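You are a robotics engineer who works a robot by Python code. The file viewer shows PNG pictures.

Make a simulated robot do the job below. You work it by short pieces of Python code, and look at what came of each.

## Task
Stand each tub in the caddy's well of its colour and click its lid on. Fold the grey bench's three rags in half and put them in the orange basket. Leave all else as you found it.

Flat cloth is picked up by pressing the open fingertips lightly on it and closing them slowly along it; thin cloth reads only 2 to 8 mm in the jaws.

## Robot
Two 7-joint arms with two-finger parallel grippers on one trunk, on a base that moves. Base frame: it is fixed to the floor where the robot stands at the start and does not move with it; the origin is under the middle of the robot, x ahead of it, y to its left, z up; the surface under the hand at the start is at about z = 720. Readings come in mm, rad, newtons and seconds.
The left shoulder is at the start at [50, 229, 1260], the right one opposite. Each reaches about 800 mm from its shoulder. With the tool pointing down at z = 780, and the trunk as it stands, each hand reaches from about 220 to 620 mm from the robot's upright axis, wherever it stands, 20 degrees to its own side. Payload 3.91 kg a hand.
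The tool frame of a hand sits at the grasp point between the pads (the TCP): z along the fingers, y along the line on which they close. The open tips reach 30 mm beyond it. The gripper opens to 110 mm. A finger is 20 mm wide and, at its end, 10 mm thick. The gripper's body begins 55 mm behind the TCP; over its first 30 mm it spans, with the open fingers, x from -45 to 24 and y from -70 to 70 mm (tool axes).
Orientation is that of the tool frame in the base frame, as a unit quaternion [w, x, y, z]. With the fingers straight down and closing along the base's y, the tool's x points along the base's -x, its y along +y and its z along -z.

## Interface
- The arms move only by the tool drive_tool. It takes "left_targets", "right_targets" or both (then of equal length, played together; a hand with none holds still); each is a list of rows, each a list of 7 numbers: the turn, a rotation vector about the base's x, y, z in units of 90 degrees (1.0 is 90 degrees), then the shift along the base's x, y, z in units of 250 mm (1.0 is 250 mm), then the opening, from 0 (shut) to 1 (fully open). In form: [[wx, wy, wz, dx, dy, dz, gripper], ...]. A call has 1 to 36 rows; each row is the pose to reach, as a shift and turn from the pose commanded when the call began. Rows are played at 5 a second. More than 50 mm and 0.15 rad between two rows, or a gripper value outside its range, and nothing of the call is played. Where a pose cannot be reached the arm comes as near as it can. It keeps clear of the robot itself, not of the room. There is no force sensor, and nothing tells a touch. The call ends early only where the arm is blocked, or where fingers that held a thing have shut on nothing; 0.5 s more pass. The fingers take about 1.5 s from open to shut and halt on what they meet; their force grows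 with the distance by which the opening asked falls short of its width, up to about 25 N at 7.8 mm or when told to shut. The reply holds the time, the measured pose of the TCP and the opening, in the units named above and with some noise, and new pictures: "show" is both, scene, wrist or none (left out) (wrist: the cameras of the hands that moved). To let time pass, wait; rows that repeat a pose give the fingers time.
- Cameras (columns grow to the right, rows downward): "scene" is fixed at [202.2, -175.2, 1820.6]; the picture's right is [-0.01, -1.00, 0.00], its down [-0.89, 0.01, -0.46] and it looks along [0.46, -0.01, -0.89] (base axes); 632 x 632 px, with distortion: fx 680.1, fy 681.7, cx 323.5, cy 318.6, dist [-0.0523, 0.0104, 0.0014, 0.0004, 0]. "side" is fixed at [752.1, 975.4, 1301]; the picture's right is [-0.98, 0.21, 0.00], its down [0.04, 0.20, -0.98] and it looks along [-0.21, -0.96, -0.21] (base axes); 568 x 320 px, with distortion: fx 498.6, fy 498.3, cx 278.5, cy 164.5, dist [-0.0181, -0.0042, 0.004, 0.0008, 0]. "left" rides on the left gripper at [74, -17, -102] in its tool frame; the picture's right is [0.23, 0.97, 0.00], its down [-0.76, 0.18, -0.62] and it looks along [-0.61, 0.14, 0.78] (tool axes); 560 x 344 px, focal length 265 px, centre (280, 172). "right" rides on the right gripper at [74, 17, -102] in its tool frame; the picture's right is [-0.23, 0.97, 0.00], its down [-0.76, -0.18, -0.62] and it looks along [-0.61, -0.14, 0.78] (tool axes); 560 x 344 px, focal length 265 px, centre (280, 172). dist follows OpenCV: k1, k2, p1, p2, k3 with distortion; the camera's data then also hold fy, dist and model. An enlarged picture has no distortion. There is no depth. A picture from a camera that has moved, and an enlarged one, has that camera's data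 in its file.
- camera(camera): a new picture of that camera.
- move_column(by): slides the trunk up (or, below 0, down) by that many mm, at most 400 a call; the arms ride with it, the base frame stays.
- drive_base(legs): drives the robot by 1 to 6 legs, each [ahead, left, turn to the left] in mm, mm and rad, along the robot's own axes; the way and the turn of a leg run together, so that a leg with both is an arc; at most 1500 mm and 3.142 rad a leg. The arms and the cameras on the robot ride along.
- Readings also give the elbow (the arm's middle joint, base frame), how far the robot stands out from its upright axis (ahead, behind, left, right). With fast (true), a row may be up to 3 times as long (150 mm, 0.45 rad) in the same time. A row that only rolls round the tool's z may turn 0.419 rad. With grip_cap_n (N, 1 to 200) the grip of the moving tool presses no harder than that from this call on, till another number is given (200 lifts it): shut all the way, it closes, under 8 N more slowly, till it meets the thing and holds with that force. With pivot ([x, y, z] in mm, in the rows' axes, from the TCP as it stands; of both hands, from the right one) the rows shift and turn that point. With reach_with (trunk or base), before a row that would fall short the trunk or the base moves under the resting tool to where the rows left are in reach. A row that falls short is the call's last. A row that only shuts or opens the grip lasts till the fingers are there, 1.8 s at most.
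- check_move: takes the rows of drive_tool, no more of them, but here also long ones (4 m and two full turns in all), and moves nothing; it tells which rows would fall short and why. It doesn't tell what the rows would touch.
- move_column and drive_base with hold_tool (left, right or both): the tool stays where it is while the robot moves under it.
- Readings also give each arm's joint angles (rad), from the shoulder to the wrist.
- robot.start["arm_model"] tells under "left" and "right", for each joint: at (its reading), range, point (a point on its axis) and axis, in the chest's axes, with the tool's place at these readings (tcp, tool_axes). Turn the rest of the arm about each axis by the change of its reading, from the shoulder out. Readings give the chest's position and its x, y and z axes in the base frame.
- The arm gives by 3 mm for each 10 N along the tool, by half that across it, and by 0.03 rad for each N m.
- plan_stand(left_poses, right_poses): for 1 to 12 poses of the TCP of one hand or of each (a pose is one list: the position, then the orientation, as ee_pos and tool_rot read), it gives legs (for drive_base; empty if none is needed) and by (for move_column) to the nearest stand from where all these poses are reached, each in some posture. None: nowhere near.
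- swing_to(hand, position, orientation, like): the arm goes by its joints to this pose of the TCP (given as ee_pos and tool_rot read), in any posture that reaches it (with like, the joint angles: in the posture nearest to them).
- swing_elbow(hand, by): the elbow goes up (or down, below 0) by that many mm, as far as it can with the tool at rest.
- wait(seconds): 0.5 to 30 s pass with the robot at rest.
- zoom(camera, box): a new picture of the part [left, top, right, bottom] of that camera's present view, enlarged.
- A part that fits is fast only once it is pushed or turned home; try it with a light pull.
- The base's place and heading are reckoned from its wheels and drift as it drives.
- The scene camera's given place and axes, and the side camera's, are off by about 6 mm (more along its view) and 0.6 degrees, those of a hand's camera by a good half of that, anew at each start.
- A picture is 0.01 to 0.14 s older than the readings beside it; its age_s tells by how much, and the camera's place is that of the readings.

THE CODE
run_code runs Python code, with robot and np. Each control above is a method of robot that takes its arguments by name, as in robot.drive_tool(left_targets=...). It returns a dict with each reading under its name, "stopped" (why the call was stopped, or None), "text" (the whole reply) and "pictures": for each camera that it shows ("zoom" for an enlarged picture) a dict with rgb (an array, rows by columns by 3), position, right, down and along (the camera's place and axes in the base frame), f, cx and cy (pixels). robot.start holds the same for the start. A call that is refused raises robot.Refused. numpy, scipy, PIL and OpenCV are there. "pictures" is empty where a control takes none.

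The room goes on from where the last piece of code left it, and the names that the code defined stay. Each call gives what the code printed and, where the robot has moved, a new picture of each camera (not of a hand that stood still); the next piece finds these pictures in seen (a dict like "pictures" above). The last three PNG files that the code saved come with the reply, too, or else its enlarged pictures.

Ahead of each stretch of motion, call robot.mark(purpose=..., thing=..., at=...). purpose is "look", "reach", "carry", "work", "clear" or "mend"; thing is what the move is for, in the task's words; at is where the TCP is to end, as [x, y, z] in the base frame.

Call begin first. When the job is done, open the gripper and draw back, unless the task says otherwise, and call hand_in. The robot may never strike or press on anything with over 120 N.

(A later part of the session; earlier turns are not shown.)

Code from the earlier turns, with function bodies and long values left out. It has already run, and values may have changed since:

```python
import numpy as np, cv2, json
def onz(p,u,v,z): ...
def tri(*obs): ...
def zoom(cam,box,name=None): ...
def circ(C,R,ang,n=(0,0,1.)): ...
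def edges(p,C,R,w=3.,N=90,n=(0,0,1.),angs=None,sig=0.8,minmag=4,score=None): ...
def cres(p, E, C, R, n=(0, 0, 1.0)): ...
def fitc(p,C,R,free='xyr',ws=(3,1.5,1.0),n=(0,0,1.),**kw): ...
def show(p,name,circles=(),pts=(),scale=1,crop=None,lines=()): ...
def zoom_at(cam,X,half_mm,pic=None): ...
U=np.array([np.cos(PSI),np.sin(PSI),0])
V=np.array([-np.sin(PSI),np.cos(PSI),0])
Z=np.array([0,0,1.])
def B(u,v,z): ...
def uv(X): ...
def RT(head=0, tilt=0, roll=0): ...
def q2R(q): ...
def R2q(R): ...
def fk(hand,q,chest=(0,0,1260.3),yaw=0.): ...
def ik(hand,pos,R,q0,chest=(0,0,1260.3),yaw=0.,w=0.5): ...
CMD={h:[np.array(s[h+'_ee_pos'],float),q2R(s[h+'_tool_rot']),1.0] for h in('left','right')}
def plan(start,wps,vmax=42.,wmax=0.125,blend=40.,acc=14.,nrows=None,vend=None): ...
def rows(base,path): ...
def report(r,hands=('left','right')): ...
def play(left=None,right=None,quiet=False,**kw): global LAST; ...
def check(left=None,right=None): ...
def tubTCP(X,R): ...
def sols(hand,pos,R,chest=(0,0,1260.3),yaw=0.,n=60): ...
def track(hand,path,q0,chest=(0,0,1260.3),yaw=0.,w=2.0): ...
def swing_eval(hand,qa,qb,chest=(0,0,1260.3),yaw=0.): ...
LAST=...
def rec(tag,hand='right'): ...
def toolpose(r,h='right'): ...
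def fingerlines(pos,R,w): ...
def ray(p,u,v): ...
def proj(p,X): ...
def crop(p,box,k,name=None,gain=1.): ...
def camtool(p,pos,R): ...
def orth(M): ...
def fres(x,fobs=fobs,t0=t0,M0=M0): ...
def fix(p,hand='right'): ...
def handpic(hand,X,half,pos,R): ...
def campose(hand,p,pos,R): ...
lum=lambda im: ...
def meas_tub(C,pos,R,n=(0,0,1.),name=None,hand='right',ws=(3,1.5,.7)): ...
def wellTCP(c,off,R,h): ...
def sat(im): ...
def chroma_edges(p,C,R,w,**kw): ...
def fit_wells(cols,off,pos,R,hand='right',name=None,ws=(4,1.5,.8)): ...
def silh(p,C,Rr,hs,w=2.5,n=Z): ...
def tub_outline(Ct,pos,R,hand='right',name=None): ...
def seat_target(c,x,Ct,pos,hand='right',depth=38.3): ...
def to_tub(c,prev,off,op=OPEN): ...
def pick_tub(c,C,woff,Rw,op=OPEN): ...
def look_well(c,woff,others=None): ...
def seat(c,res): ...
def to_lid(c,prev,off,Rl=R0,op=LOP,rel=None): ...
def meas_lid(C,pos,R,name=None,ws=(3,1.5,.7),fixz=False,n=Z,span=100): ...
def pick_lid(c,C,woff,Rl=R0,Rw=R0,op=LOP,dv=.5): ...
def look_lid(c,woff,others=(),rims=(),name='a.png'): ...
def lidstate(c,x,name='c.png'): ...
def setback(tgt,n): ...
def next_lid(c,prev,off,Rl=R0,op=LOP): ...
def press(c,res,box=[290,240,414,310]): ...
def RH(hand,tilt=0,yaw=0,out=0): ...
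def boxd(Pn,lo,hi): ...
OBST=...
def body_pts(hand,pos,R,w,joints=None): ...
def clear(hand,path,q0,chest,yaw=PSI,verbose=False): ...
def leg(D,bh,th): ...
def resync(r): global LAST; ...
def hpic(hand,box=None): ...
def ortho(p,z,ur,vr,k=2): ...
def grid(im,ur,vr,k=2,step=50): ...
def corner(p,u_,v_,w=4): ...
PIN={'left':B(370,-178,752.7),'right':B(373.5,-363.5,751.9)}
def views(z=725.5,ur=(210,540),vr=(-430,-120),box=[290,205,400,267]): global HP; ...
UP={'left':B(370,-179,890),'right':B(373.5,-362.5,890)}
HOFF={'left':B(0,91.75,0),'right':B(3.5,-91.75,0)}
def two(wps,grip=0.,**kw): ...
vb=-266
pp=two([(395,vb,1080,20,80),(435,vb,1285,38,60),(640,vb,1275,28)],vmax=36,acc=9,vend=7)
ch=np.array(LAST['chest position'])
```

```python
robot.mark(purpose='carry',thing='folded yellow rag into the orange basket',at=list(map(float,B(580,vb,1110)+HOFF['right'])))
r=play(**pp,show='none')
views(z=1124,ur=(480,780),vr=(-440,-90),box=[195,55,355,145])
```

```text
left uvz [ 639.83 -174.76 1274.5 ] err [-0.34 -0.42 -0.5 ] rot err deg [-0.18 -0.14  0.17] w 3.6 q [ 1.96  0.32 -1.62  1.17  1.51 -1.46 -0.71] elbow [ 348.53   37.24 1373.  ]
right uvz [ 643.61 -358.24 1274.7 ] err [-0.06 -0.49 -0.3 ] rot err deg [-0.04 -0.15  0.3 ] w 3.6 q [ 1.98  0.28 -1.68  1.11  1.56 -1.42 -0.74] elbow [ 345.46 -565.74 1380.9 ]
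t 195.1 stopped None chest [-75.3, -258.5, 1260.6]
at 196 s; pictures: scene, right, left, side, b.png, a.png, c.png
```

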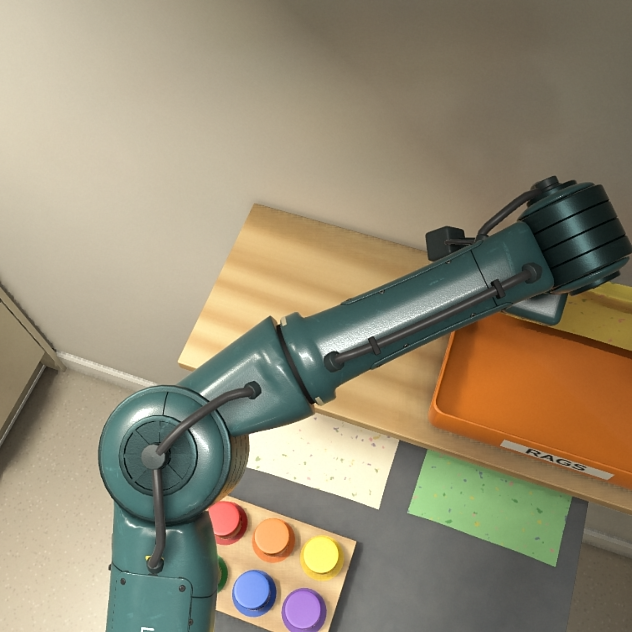

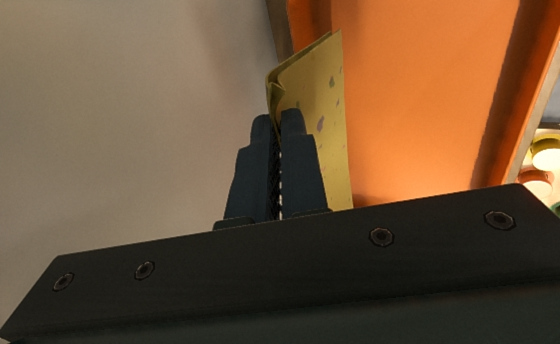

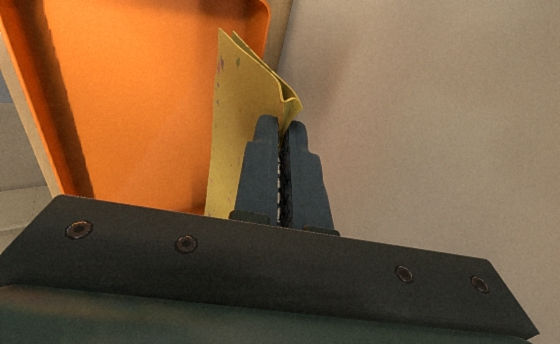

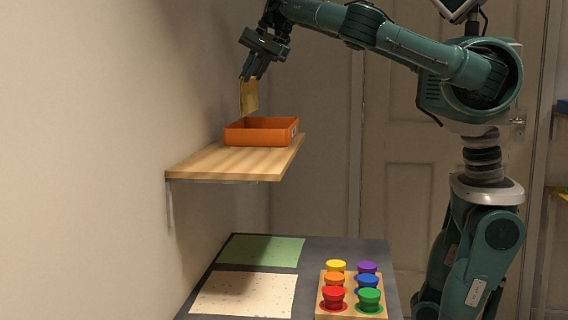

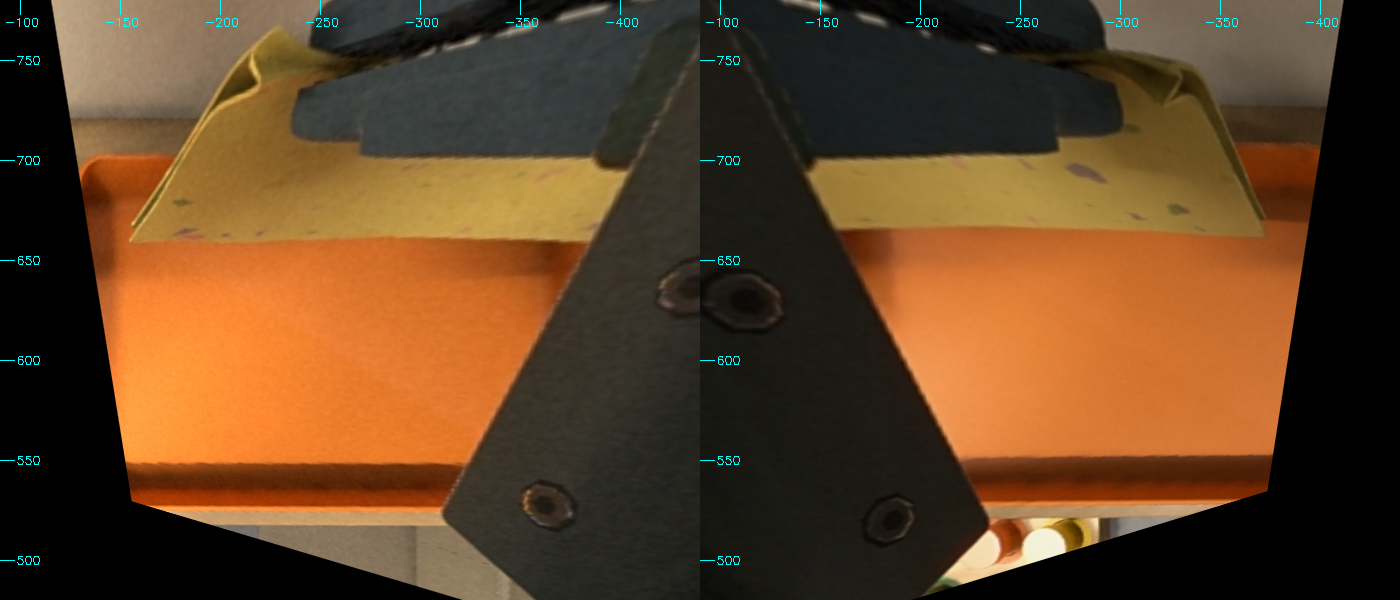

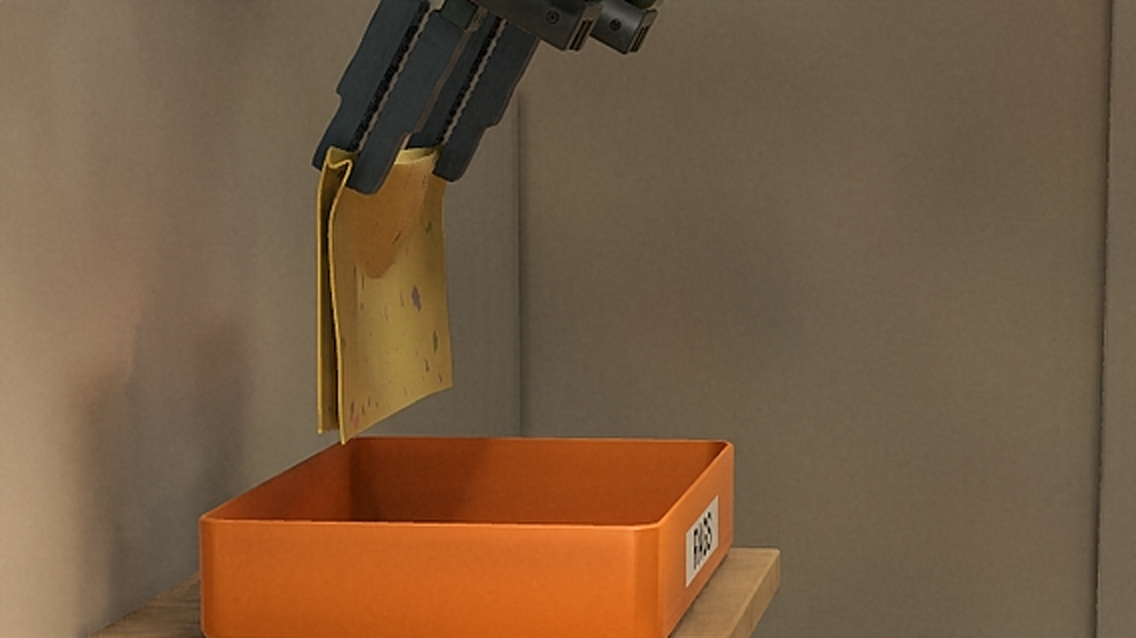

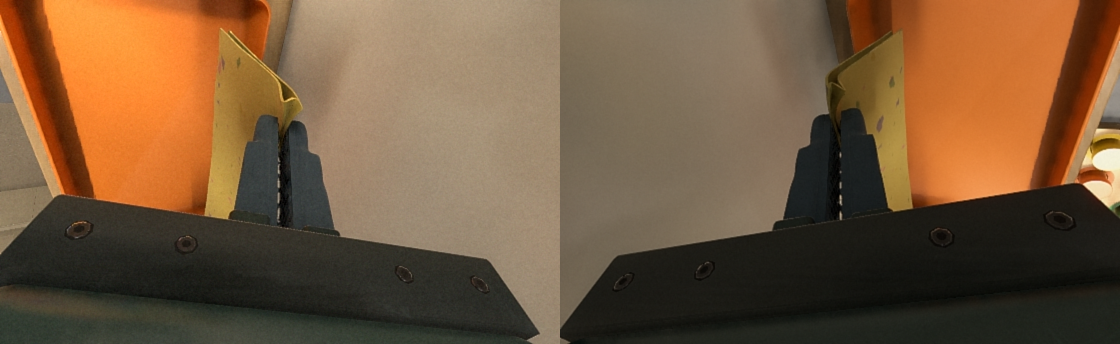

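```python
def tipw(u_,v_,z_,tilt,*rest):
    t=np.radians(tilt);return (u_-30*np.sin(t),v_,z_+30*np.cos(t),tilt,*rest)
FL=1077
pp=two([tipw(686,vb,FL+125,25,15),tipw(684,vb,FL+101,25,8),tipw(664,vb,FL+91,24,12),tipw(636,vb,FL+70,23,15),tipw(606,vb,FL+42,21,15),tipw(583,vb,FL+15,19)],vmax=15,acc=7,vend=5)
print(len(pp['left']),check(**pp))
for h in pp: print(clear(h,pp[h],LAST[h+'_joint angles'],ch))
```

```text
17 every row is in reach
({'shelf': (18, 16, 0), 'wall': (46, 5, 88), 'bk_front': (23, 16, 5), 'bk_l': (37, 12, 10)}, np.float64(0.0), array([1.02, 0.64, 0.85, 0.94, 1.35, 0.55, 2.18]), array([ 1.76,  0.46, -1.71,  1.54,  1.45, -1.36, -0.46]), array([ 350.,   79., 1312.]))
({'shelf': (18, 16, 20), 'wall': (42, 5, 40), 'bk_front': (27, 16, 25), 'bk_back': (59, 8, 0), 'bk_r': (29, 12, 30)}, np.float64(0.0), array([0.99, 0.61, 0.79, 0.9 , 1.3 , 0.58, 2.17]), array([ 1.81,  0.43, -1.78,  1.52,  1.49, -1.32, -0.46]), array([ 351., -609., 1324.]))
at 196 s; pictures: scene, side
```

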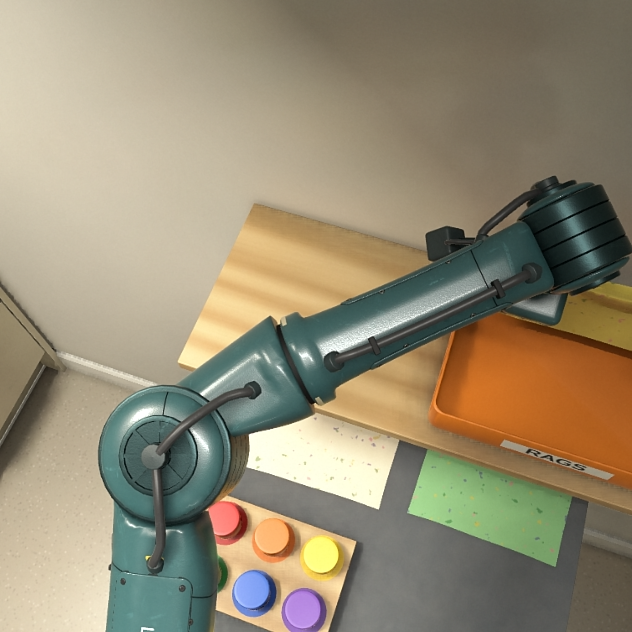

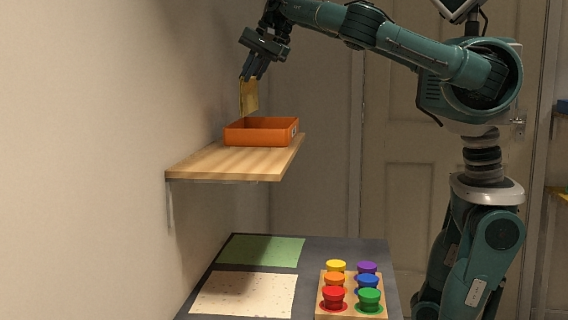

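```python
r=play(**pp,show='none')
views(z=1080,ur=(480,740),vr=(-440,-90),box=[205,80,335,153])
```

```text
left uvz [ 573.31 -174.29 1120.4 ] err [ 0.06 -0.07  0.03] rot err deg [ 0.05 -0.19 -0.12] w 3.6 q [ 1.77  0.46 -1.73  1.55  1.45 -1.36 -0.46] elbow [ 351.04   79.27 1315.1 ]
right uvz [ 577.1  -357.76 1120.4 ] err [ 0.34 -0.14  0.03] rot err deg [ 0.18  0.2  -0.02] w 3.6 q [ 1.81  0.42 -1.78  1.51  1.5  -1.31 -0.47] elbow [ 350.07 -607.71 1324.8 ]
t 199.3 stopped None chest [-75.3, -258.4, 1260.7]
at 199 s; pictures: scene, right, left, side, b.png, a.png, c.png
```

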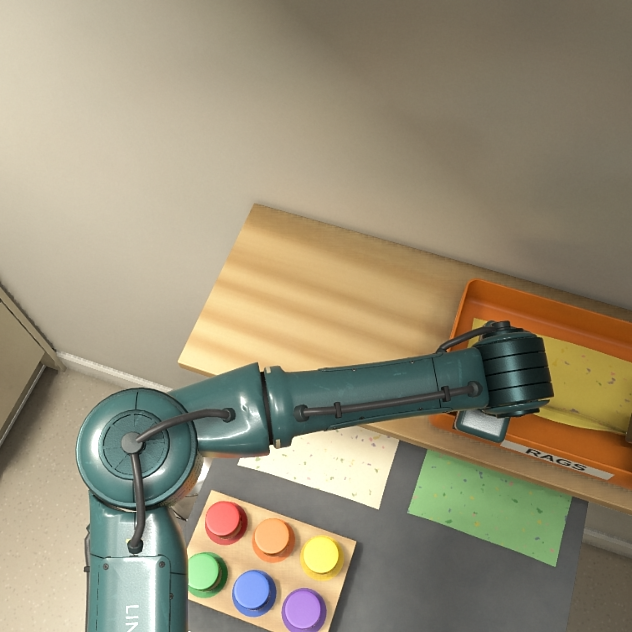

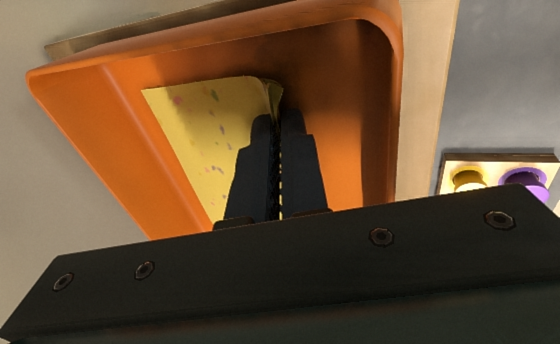

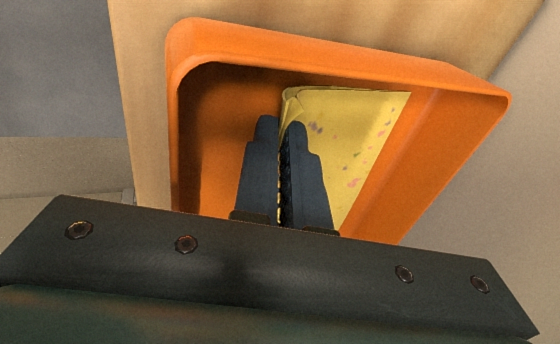

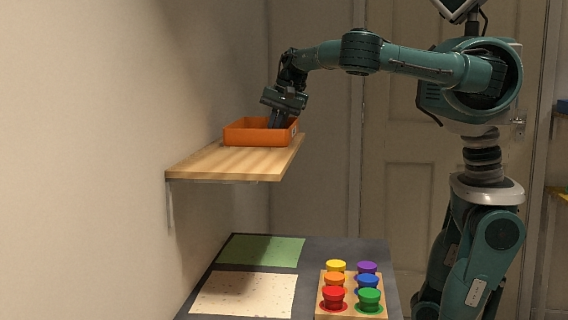

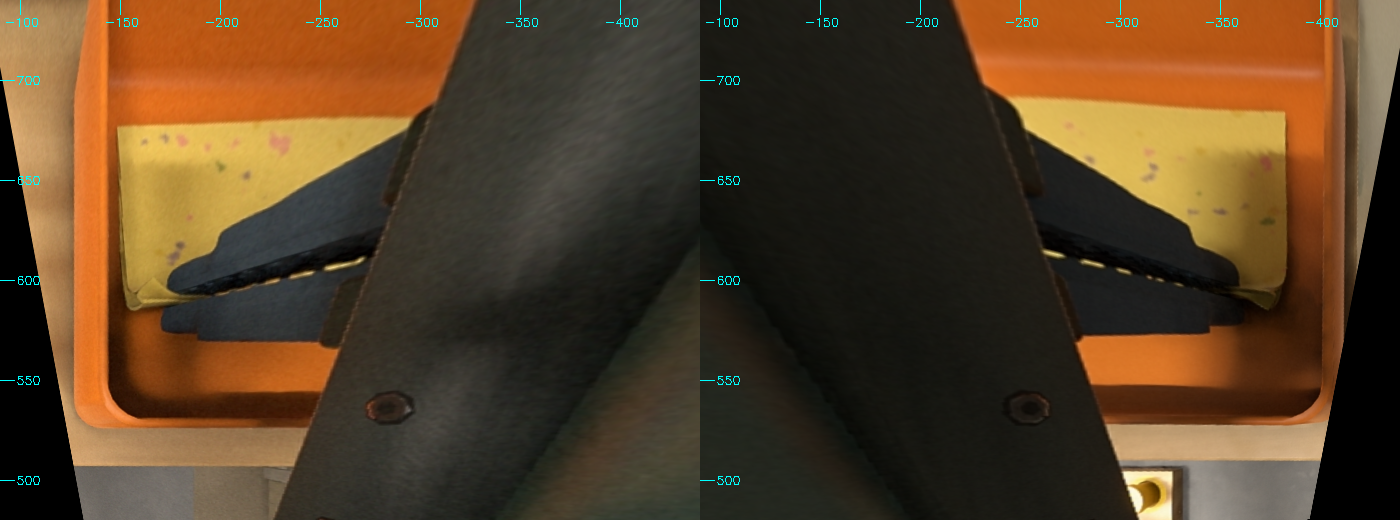

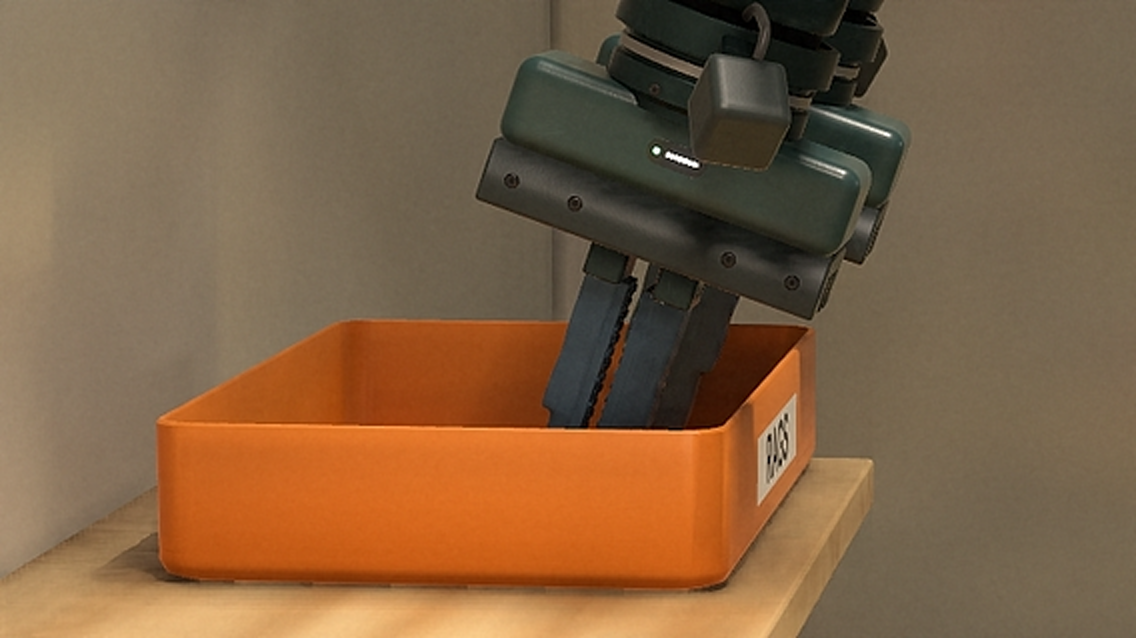

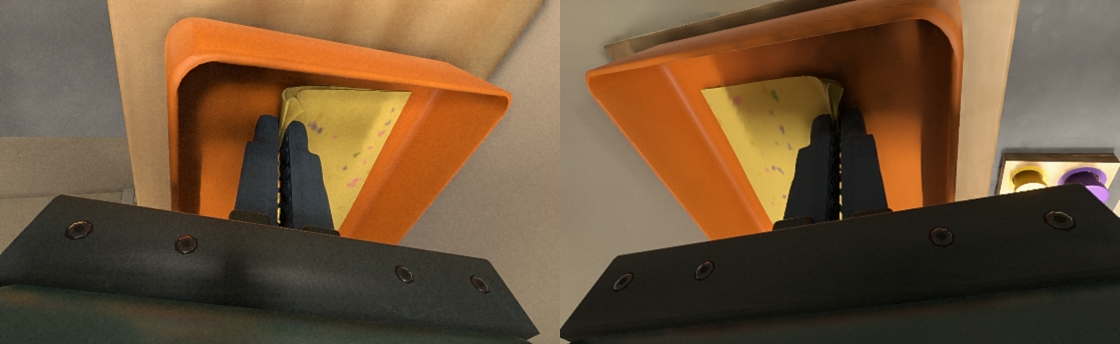

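```python
robot.mark(purpose='clear',thing='yellow rag',at=list(map(float,B(560,vb,1190)+HOFF['right'])))
o=24/110
pp={h:[[CMD[h][0],CMD[h][1],o]] for h in('left','right')}
r=play(**pp,show='none',quiet=True)
pp=two([tipw(580,vb,FL+40,19,10),tipw(572,vb,FL+95,19)],grip=o,vmax=16,acc=7)
r=play(**pp,show='none')
views(z=1080,ur=(480,740),vr=(-440,-90),box=[205,80,335,153])
show(zoom('scene',[422,260,632,470]),'a.png')
```

```text
left uvz [ 562.21 -174.2  1200.6 ] err [-0.01  0.05  0.23] rot err deg [ 0.12 -0.3  -0.19] w 23.7 q [ 1.9   0.46 -1.66  1.54  1.57 -1.48 -0.49] elbow [ 341.43   80.22 1353.  ]
right uvz [ 565.85 -358.15 1201.2 ] err [-0.03 -0.42  0.83] rot err deg [0.29 0.02 0.17] w 24.6 q [ 1.92  0.43 -1.7   1.5   1.6  -1.45 -0.51] elbow [ 339.3  -609.41 1359.8 ]
t 201.9 stopped None chest [-75.4, -258.4, 1261.7]
at 202 s; pictures: scene, right, left, side, b.png, c.png, a.png
```

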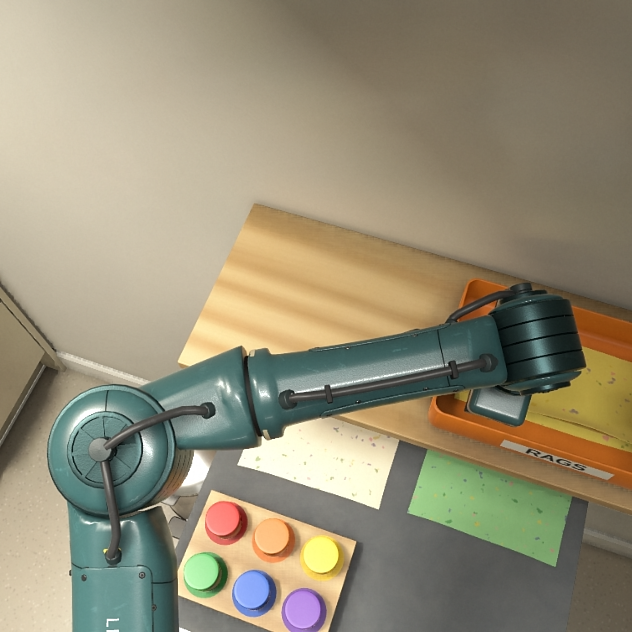

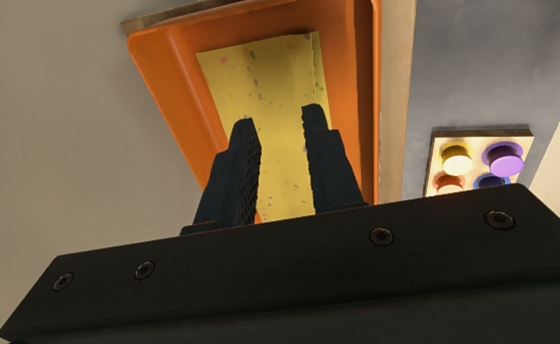

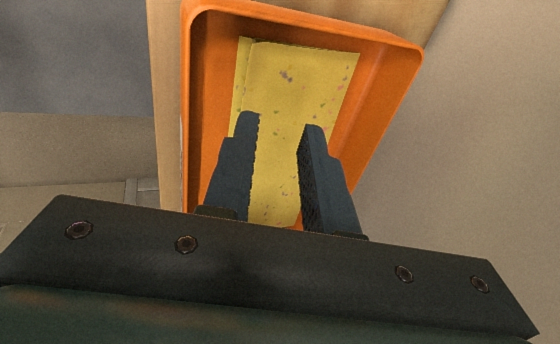

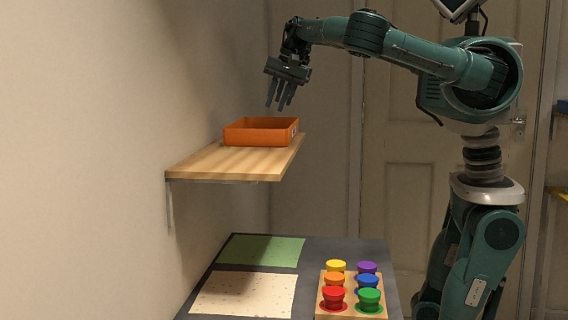

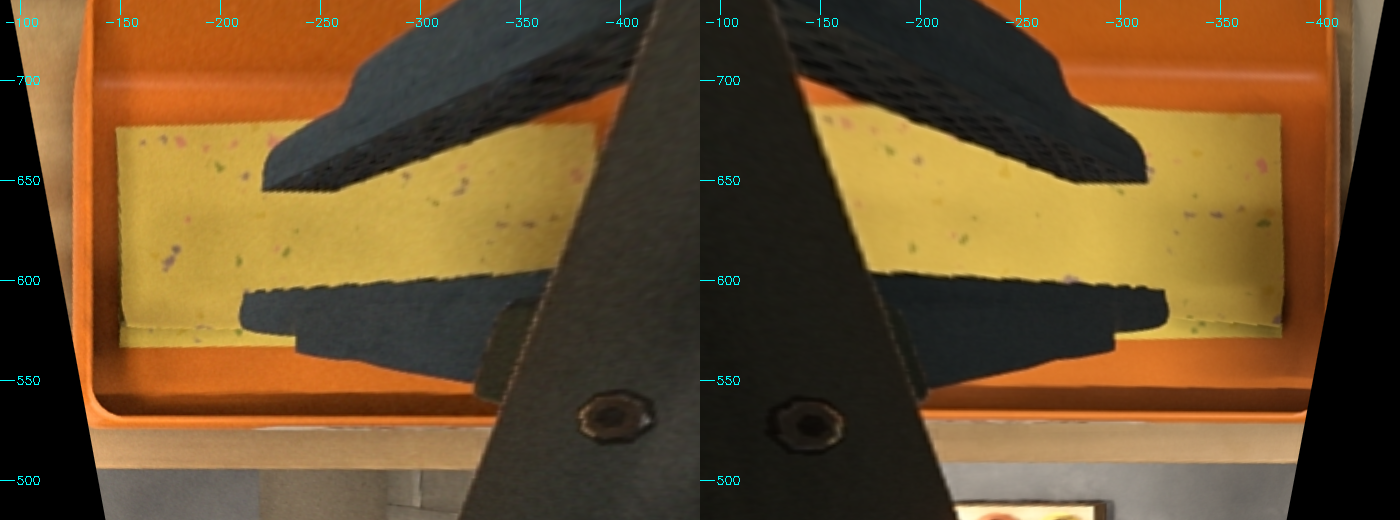

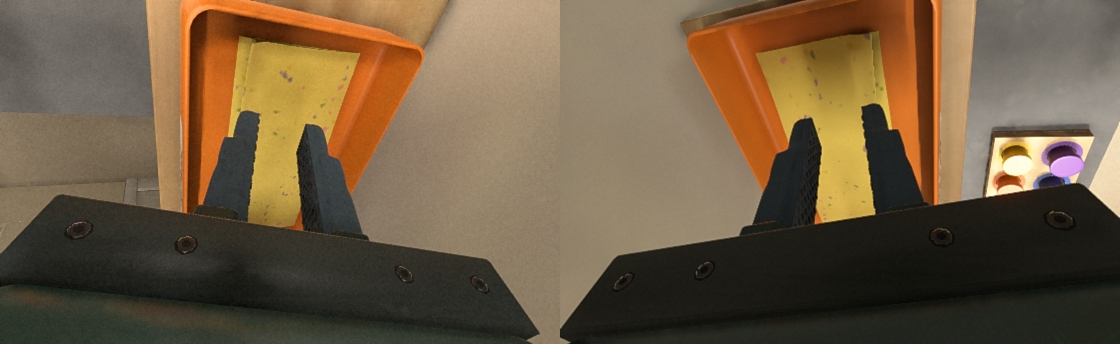

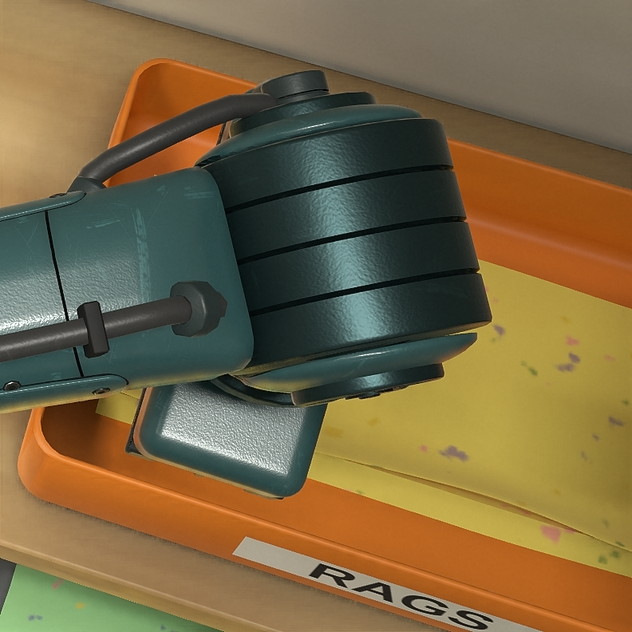

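```python
zl=hpic('left',[215,15,375,113]);show(zl,'a.png',scale=2)
zr_=hpic('right',[180,15,340,113]);show(zr_,'b.png',scale=2)
show(zoom('scene',[520,340,632,452]),'c.png')
```

```text
at 202 s; pictures: a.png, b.png, c.png
```

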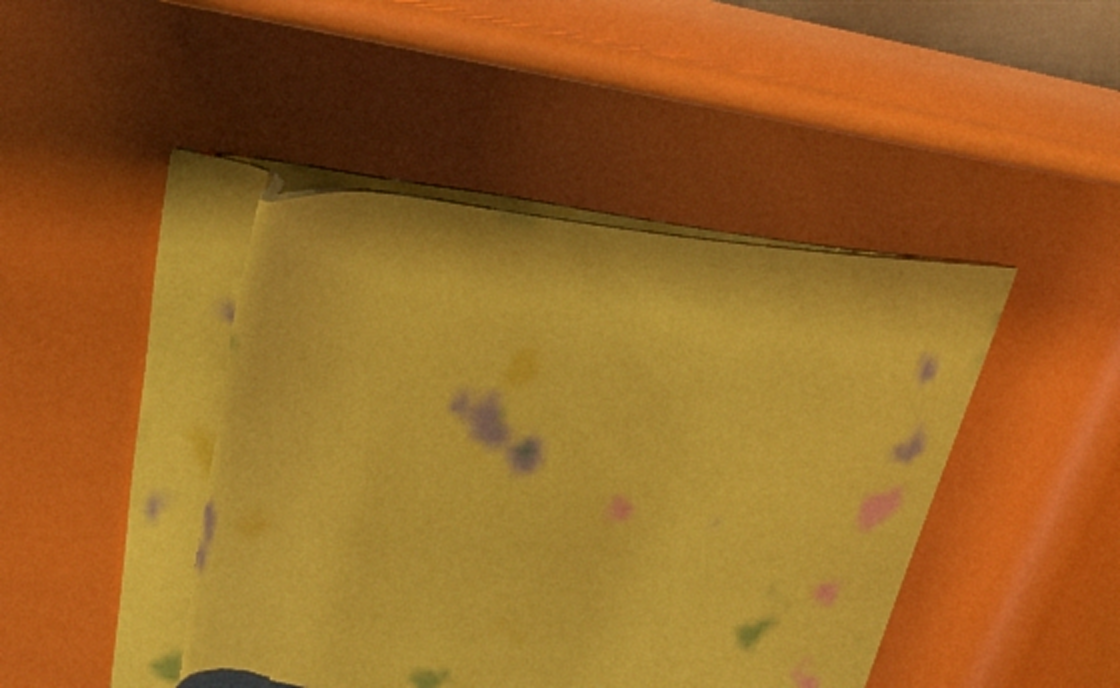

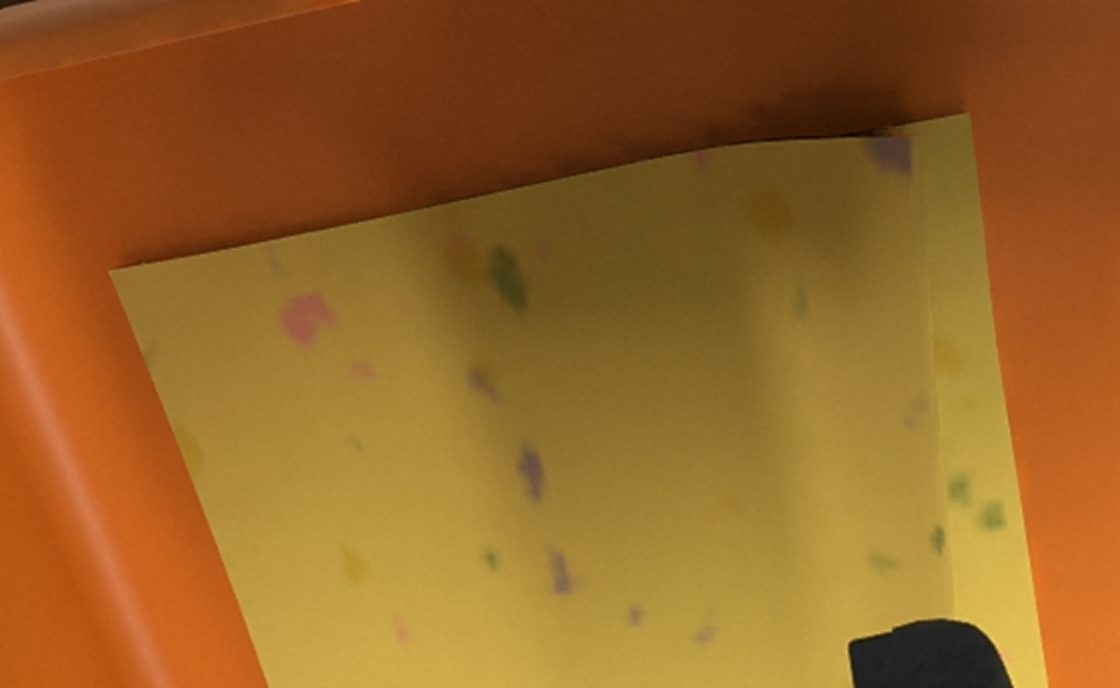

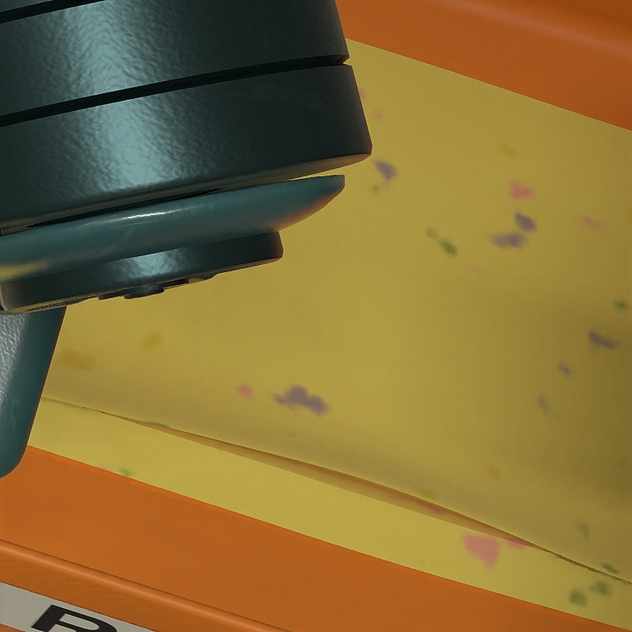

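```python
def body_pts(hand,pos,R,w,joints=None):
    Pn=[];rad=[]
    for sy in(-1,1):
        for x_ in(-10,10):
            for z_ in np.linspace(30,-55,10):
                Pn.append([x_,sy*(w/2+(11 if z_>7 else 16)),z_]);rad.append(0)
    for y_ in np.linspace(-70,70,9):
        for x_ in(-24,24):
            for z_ in(-55,-85,-115): Pn.append([x_,y_,z_]);rad.append(0)
    for z_ in(-55,-90): 
        for y_ in(-18,18): Pn.append([-45,y_,z_]);rad.append(0)
    Pn+=[[82,17 if hand=='right' else -17,-112],[0,0,-140],[0,0,-190]];rad+=[26,45,48]
    Pn=pos+R.apply(np.array(Pn,float));rad=np.array(rad,float)
    if joints is not None:
        f=np.linspace(0,1,13)[:,None]
        Pn=np.vstack([Pn,joints[5]+f*(joints[3]-joints[5]),joints[3]+f*(joints[1]-joints[3])]);rad=np.r_[rad,np.linspace(36,52,13),np.full(13,55.)]
    return np.stack([Pn@U,Pn@V,Pn[:,2]],1),rad
OBST['shelf']=([505,-480,1052],[760,180,1072]);OBST['bracket']=([553,140,1043],[760,180,1060]);OBST['bracket2']=([553,-480,1043],[760,-400,1060])
OBST['bench']=([235,-420,690],[760,180,724])
def two2(wps,start=None,**kw):
    """wps: (left pos,right pos,tilt,yaw,grip,blend)"""
    out={}
    for i,h in enumerate(('left','right')):
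        W=[[w[i],RH(h,w[2],w[3]),w[4],w[5]] for w in wps]
        out[h]=plan((start or CMD)[h],W,**kw);kw=dict(kw,nrows=len(out[h]))
    return out
RO2=38/110
GP={'left':B(627.5,-179,0),'right':B(624,-368,0)};gy=-2.3
def at(Pn,du,z_,tilt,yaw,grip,blend=20): return (Pn['left']+B(du,0,z_),Pn['right']+B(du,0,z_),tilt,yaw,grip,blend)
back=two2([at(GP,-200,1195,30,gy,RO2,50),at(GP,-220,1075,30,gy,RO2)],vmax=38,acc=11)
print(check(**back))
ch=np.array(LAST['chest position'])
DROP=200
for h in back:
    a=clear(h,back[h],LAST[h+'_joint angles'],ch);print(h,a)
    st={k:[back[k][-1][0]-DROP*Z,back[k][-1][1],RO2] for k in back}
    pin=two2([at(GP,-150,800,27,gy,RO2,30),at(GP,-65,775,10,gy,RO2,25),at(GP,0,770,0,gy,RO2)],start=st,vmax=30,acc=10,vend=7)
    b=clear(h,pin[h],a[3],ch-DROP*Z);print('   in',b)
    st={k:[GP[k]+753*Z,RH(k,0,gy),0] for k in back}
    pout=two2([at(GP,-2,778,6,gy,0,10),at(GP,-18,835,40,gy,0,20),at(GP,-90,890,44,gy,0,25),at(GP,-190,925,32,gy,0,25),at(GP,-215,990,28,0,0)],start=st,vmax=24,acc=8)
    print('   out',clear(h,pout[h],b[3],ch-DROP*Z))
```

```text
every row is in reach
left ({'shelf': (54, 7, 30), 'bk_front': (43, 1, 10), 'bk_l': (57, 1, 10)}, np.float64(0.0), array([1.  , 0.87, 0.72, 0.19, 1.3 , 0.53, 2.53]), array([ 1.77,  0.59, -1.85,  2.32,  1.05, -1.42,  0.2 ]), array([ 332.,  117., 1308.]))
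   in ({'shelf': (16, 9, 107), 'bk_front': (41, 11, 107), 'bk_l': (41, 11, 107), 'bench': (16, 10, 0)}, np.float64(0.0), array([1.21, 0.51, 0.64, 0.21, 1.23, 0.6 , 2.  ]), array([ 1.45,  0.11, -1.74,  0.71,  1.63, -1.36, -1.  ]), array([ 376.,  -26., 1021.]))
   out ({'shelf': (8, 3, 106), 'bk_front': (34, 3, 105), 'bk_l': (34, 3, 105), 'bench': (4, 0, 0)}, np.float64(0.0), array([1.04, 0.52, 0.72, 0.27, 1.25, 0.43, 2.02]), array([ 1.93,  0.61, -1.57,  2.22,  1.44, -1.58,  0.04]), array([ 317.,  122., 1154.]))
right ({'shelf': (58, 7, 0), 'bk_front': (43, 1, 20), 'bk_r': (51, 1, 30)}, np.float64(0.0), array([0.95, 0.85, 0.67, 0.18, 1.27, 0.53, 2.53]), array([ 1.82,  0.58, -1.9 ,  2.33,  1.07, -1.42,  0.29]), array([ 330., -653., 1321.]))
   in ({'shelf': (14, 9, 107), 'bk_front': (45, 11, 106), 'bk_r': (45, 11, 106), 'bracket2': (21, 11, 105), 'bench': (16, 10, 20)}, np.float64(0.0), array([1.16, 0.55, 0.59, 0.2 , 1.2 , 0.6 , 2.1 ]), array([ 1.47,  0.15, -1.78,  0.77,  1.66, -1.34, -0.9 ]), array([ 375., -524., 1026.]))
   out ({'shelf': (6, 3, 106), 'bk_front': (35, 3, 104), 'bk_r': (35, 3, 104), 'bracket2': (17, 2, 104), 'bench': (4, 0, 20)}, np.float64(0.0), array([0.99, 0.56, 0.66, 0.25, 1.23, 0.47, 2.12]), array([ 1.98,  0.65, -1.61,  2.25,  1.46, -1.54,  0.04]), array([ 307., -668., 1164.]))
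at 202 s; pictures: scene, side
```

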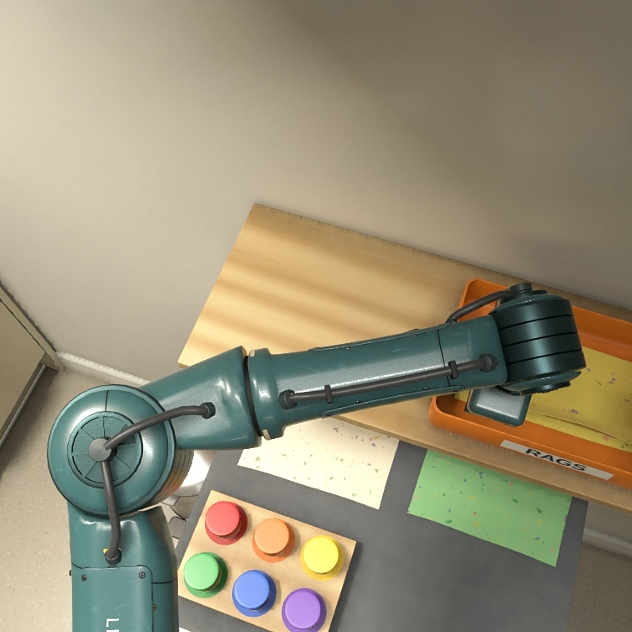

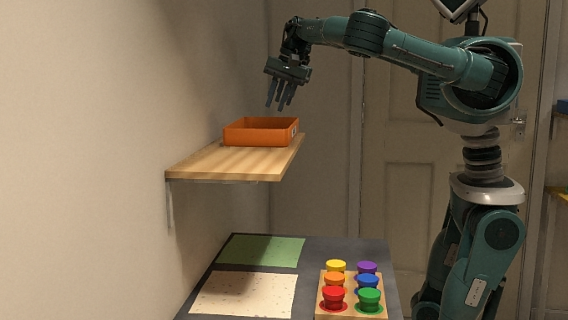

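```python
def way_in(GP,gy,grip): return [at(GP,-150,797,27,gy,grip,30),at(GP,-65,772,10,gy,grip,25),at(GP,0,767,0,gy,grip)]
def way_out(GP,gy): return [at(GP,-3,775,9,gy,0,8),at(GP,-20,826,46,gy,0,18),at(GP,-95,872,50,gy,0,25),at(GP,-190,905,36,gy,0,25)]
for DROP in(230,260,290):
  back=two2([at(GP,-200,1195,30,gy,RO2,50),at(GP,-215,860+DROP,30,gy,RO2)],vmax=38,acc=11)
  for h in('right',):
    a=clear(h,back[h],LAST[h+'_joint angles'],ch);print(DROP,h,a[1:])
    st={k:[back[k][-1][0]-DROP*Z,back[k][-1][1],RO2] for k in back}
    pin=two2(way_in(GP,gy,RO2),start=st,vmax=30,acc=10,vend=7)
    b=clear(h,pin[h],a[3],ch-DROP*Z);print('   in',b)
    st={k:[GP[k]+753*Z,RH(k,0,gy),0] for k in back}
    pout=two2(way_out(GP,gy)+[at(GP,-212,950,30,0,0)],start=st,vmax=24,acc=8)
    print('   out',clear(h,pout[h],b[3],ch-DROP*Z))
```

```text
230 right (np.float64(0.0), array([0.95, 0.85, 0.7 , 0.19, 1.27, 0.53, 2.53]), array([ 1.85,  0.59, -1.87,  2.32,  1.12, -1.42,  0.26]), array([ 327., -655., 1329.]))
   in ({'shelf': (23, 9, 107), 'bk_front': (53, 11, 106), 'bk_r': (53, 11, 106), 'bracket2': (28, 11, 105), 'bench': (13, 10, 20)}, np.float64(0.0), array([1.13, 0.57, 0.63, 0.21, 1.19, 0.6 , 2.12]), array([ 1.52,  0.17, -1.77,  0.82,  1.67, -1.38, -0.89]), array([ 376., -530., 1011.]))
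   out ({'shelf': (19, 2, 107), 'bk_front': (48, 3, 104), 'bk_r': (48, 3, 104), 'bracket2': (27, 2, 104), 'bench': (3, 0, 20)}, np.float64(0.0), array([1.02, 0.58, 0.66, 0.23, 1.21, 0.47, 2.14]), array([ 1.94,  0.65, -1.62,  2.27,  1.39, -1.54,  0.06]), array([ 310., -669., 1125.]))
260 right (np.float64(0.0), array([0.94, 0.85, 0.75, 0.2 , 1.27, 0.53, 2.53]), array([ 1.91,  0.61, -1.81,  2.32,  1.23, -1.44,  0.22]), array([ 320., -659., 1346.]))
   in ({'shelf': (30, 9, 107), 'bk_front': (59, 8, 104), 'bk_r': (59, 8, 104), 'bracket2': (32, 10, 105), 'bench': (13, 10, 20)}, np.float64(0.0), array([1.07, 0.58, 0.67, 0.21, 1.17, 0.57, 2.13]), array([ 1.57,  0.18, -1.75,  0.85,  1.69, -1.43, -0.87]), array([ 376., -534.,  997.]))
   out ({'shelf': (25, 3, 106), 'bk_front': (52, 4, 100), 'bk_r': (52, 3, 104), 'bracket2': (31, 2, 104), 'bench': (3, 0, 20)}, np.float64(0.0), array([0.96, 0.6 , 0.69, 0.25, 1.2 , 0.45, 2.16]), array([ 2.01,  0.65, -1.58,  2.24,  1.48, -1.56,  0.02]), array([ 303., -668., 1112.]))
290 right (np.float64(0.0), array([0.94, 0.85, 0.81, 0.21, 1.27, 0.52, 2.53]), array([ 1.97,  0.62, -1.76,  2.3 ,  1.33, -1.47,  0.17]), array([ 312., -661., 1362.]))
   in ({'shelf': (37, 9, 107), 'bracket2': (37, 10, 105), 'bench': (13, 10, 20)}, np.float64(0.0), array([1.01, 0.59, 0.71, 0.22, 1.15, 0.53, 2.13]), array([ 1.61,  0.19, -1.74,  0.86,  1.71, -1.48, -0.87]), array([ 376., -536.,  982.]))
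   out ({'shelf': (31, 3, 105), 'bk_front': (52, 4, 100), 'bk_r': (55, 3, 104), 'bracket2': (34, 2, 104), 'bench': (3, 0, 20)}, np.float64(0.0), array([0.89, 0.61, 0.71, 0.28, 1.18, 0.42, 2.16]), array([ 2.07,  0.64, -1.55,  2.19,  1.56, -1.59, -0.02]), array([ 296., -668., 1097.]))
at 202 s; pictures: none, as the robot has not moved
```

```python
DROP=260
back=two2([at(GP,-200,1195,30,gy,RO2,40),at(GP,-215,860+DROP,30,gy,RO2)],vmax=38,acc=11)
robot.mark(purpose='reach',thing='green rag, at both ends of its middle line',at=list(map(float,GP['right']+753*Z)))
print(check(**back))
r=play(**back,show='none')
if not r['stopped']:
    r=robot.move_column(by=-DROP);resync(r);report(r);print(r['trunk travel left (down, up)'])
```

```text
every row is in reach
left uvz [ 412.56 -179.34 1119.4 ] err [-0.06 -0.34 -0.6 ] rot err deg [-0.21  0.05  0.22] w 39.0 q [ 1.87  0.61 -1.77  2.31  1.21 -1.44  0.14] elbow [ 324.09  120.62 1335.1 ]
right uvz [ 409.32 -368.37 1119.8 ] err [ 0.18 -0.46 -0.2 ] rot err deg [ 0.02 -0.   -0.05] w 39.0 q [ 1.94  0.6  -1.83  2.31  1.24 -1.42  0.22] elbow [ 317.42 -657.88 1350.8 ]
t 204.2 stopped None chest [-75.4, -258.5, 1260.1]
base uv [  14.81 -268.03    0.  ] heading vs bench -0.12541016811805597 stands out [440.0, 300.0, 450.0, 450.0] stopped None
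left uvz [ 412.75 -179.27  860.7 ] err [0. 0. 0.] rot err deg [0. 0. 0.] w 39.0 q [ 1.88  0.61 -1.78  2.31  1.21 -1.43  0.14] elbow [ 324.3   120.91 1077.2 ]
right uvz [ 409.42 -368.33  860.8 ] err [0. 0. 0.] rot err deg [0. 0. 0.] w 39.0 q [ 1.95  0.59 -1.84  2.31  1.24 -1.41  0.22] elbow [ 316.27 -657.35 1094.9 ]
t 208.2 stopped None chest [-75.1, -258.3, 1000.9]
[-221.0, 282.0]
at 208 s; pictures: scene, right, left, side
```

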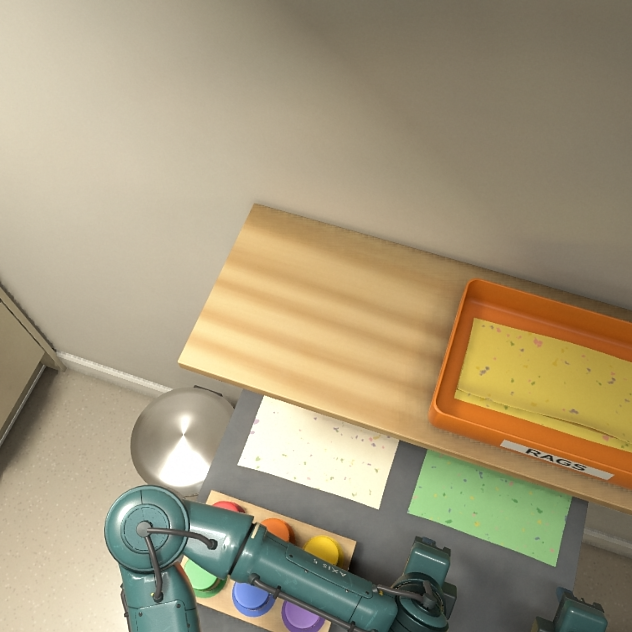

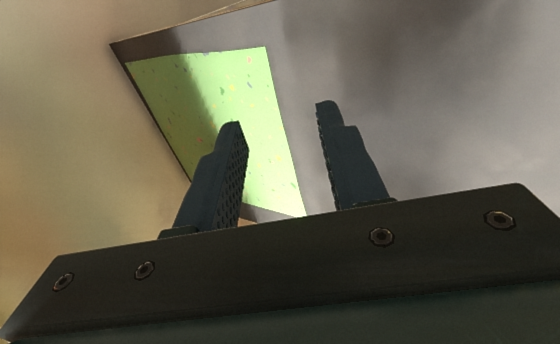

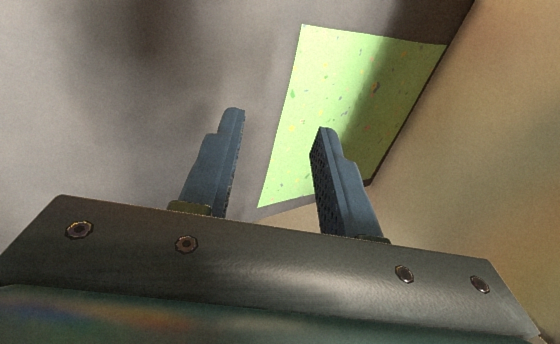

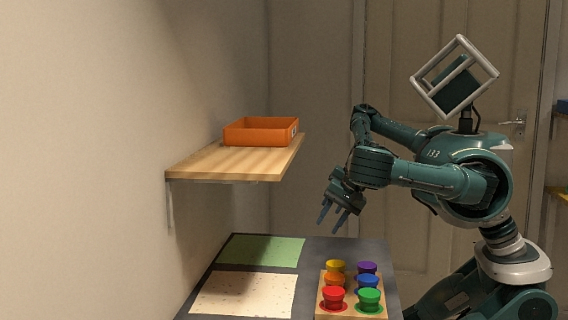

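```python
ch=np.array(LAST['chest position']);print(LAST['chest axes'])
pin=two2(way_in(GP,gy,RO2),vmax=28,acc=10,vend=7)
t=check(**pin);print(t);ok='every row' in t
for h in pin:
    a=clear(h,pin[h],LAST[h+'_joint angles'],ch);print(h,a[0],a[4]);ok&=a[0]['shelf'][0]>=20
if ok:
    r=play(**pin,show='none')
    views(z=725.5,ur=(470,780),vr=(-430,-120),box=[170,150,400,280])
```

```text
[[0.937, -0.3494, 0.0], [0.3494, 0.937, 0.0], [0.0, 0.0, 1.0]]
every row is in reach
left {'shelf': (31, 9, 107), 'bk_front': (55, 10, 106), 'bk_l': (55, 10, 106), 'bench': (13, 10, 0)} [378. -15. 993.]
right {'shelf': (28, 9, 107), 'bk_front': (58, 9, 105), 'bk_r': (58, 9, 105), 'bracket2': (31, 10, 105), 'bench': (13, 10, 20)} [ 377. -534.  999.]
left uvz [ 626.99 -179.25  766.4 ] err [-0.57 -0.06 -0.6 ] rot err deg [-0.03 -0.16 -0.6 ] w 39.0 q [ 1.56  0.15 -1.75  0.81  1.69 -1.44 -0.96] elbow [378.67 -13.7  994.  ]
right uvz [ 623.26 -367.81  766.  ] err [-0.63  0.43 -1.  ] rot err deg [ 0.1  -0.35  0.38] w 39.0 q [ 1.59  0.17 -1.8   0.85  1.74 -1.41 -0.88] elbow [ 375.21 -533.55 1000.9 ]
t 211.1 stopped None chest [-75.1, -258.3, 1000.6]
at 211 s; pictures: scene, right, left, side, b.png, a.png, c.png
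```

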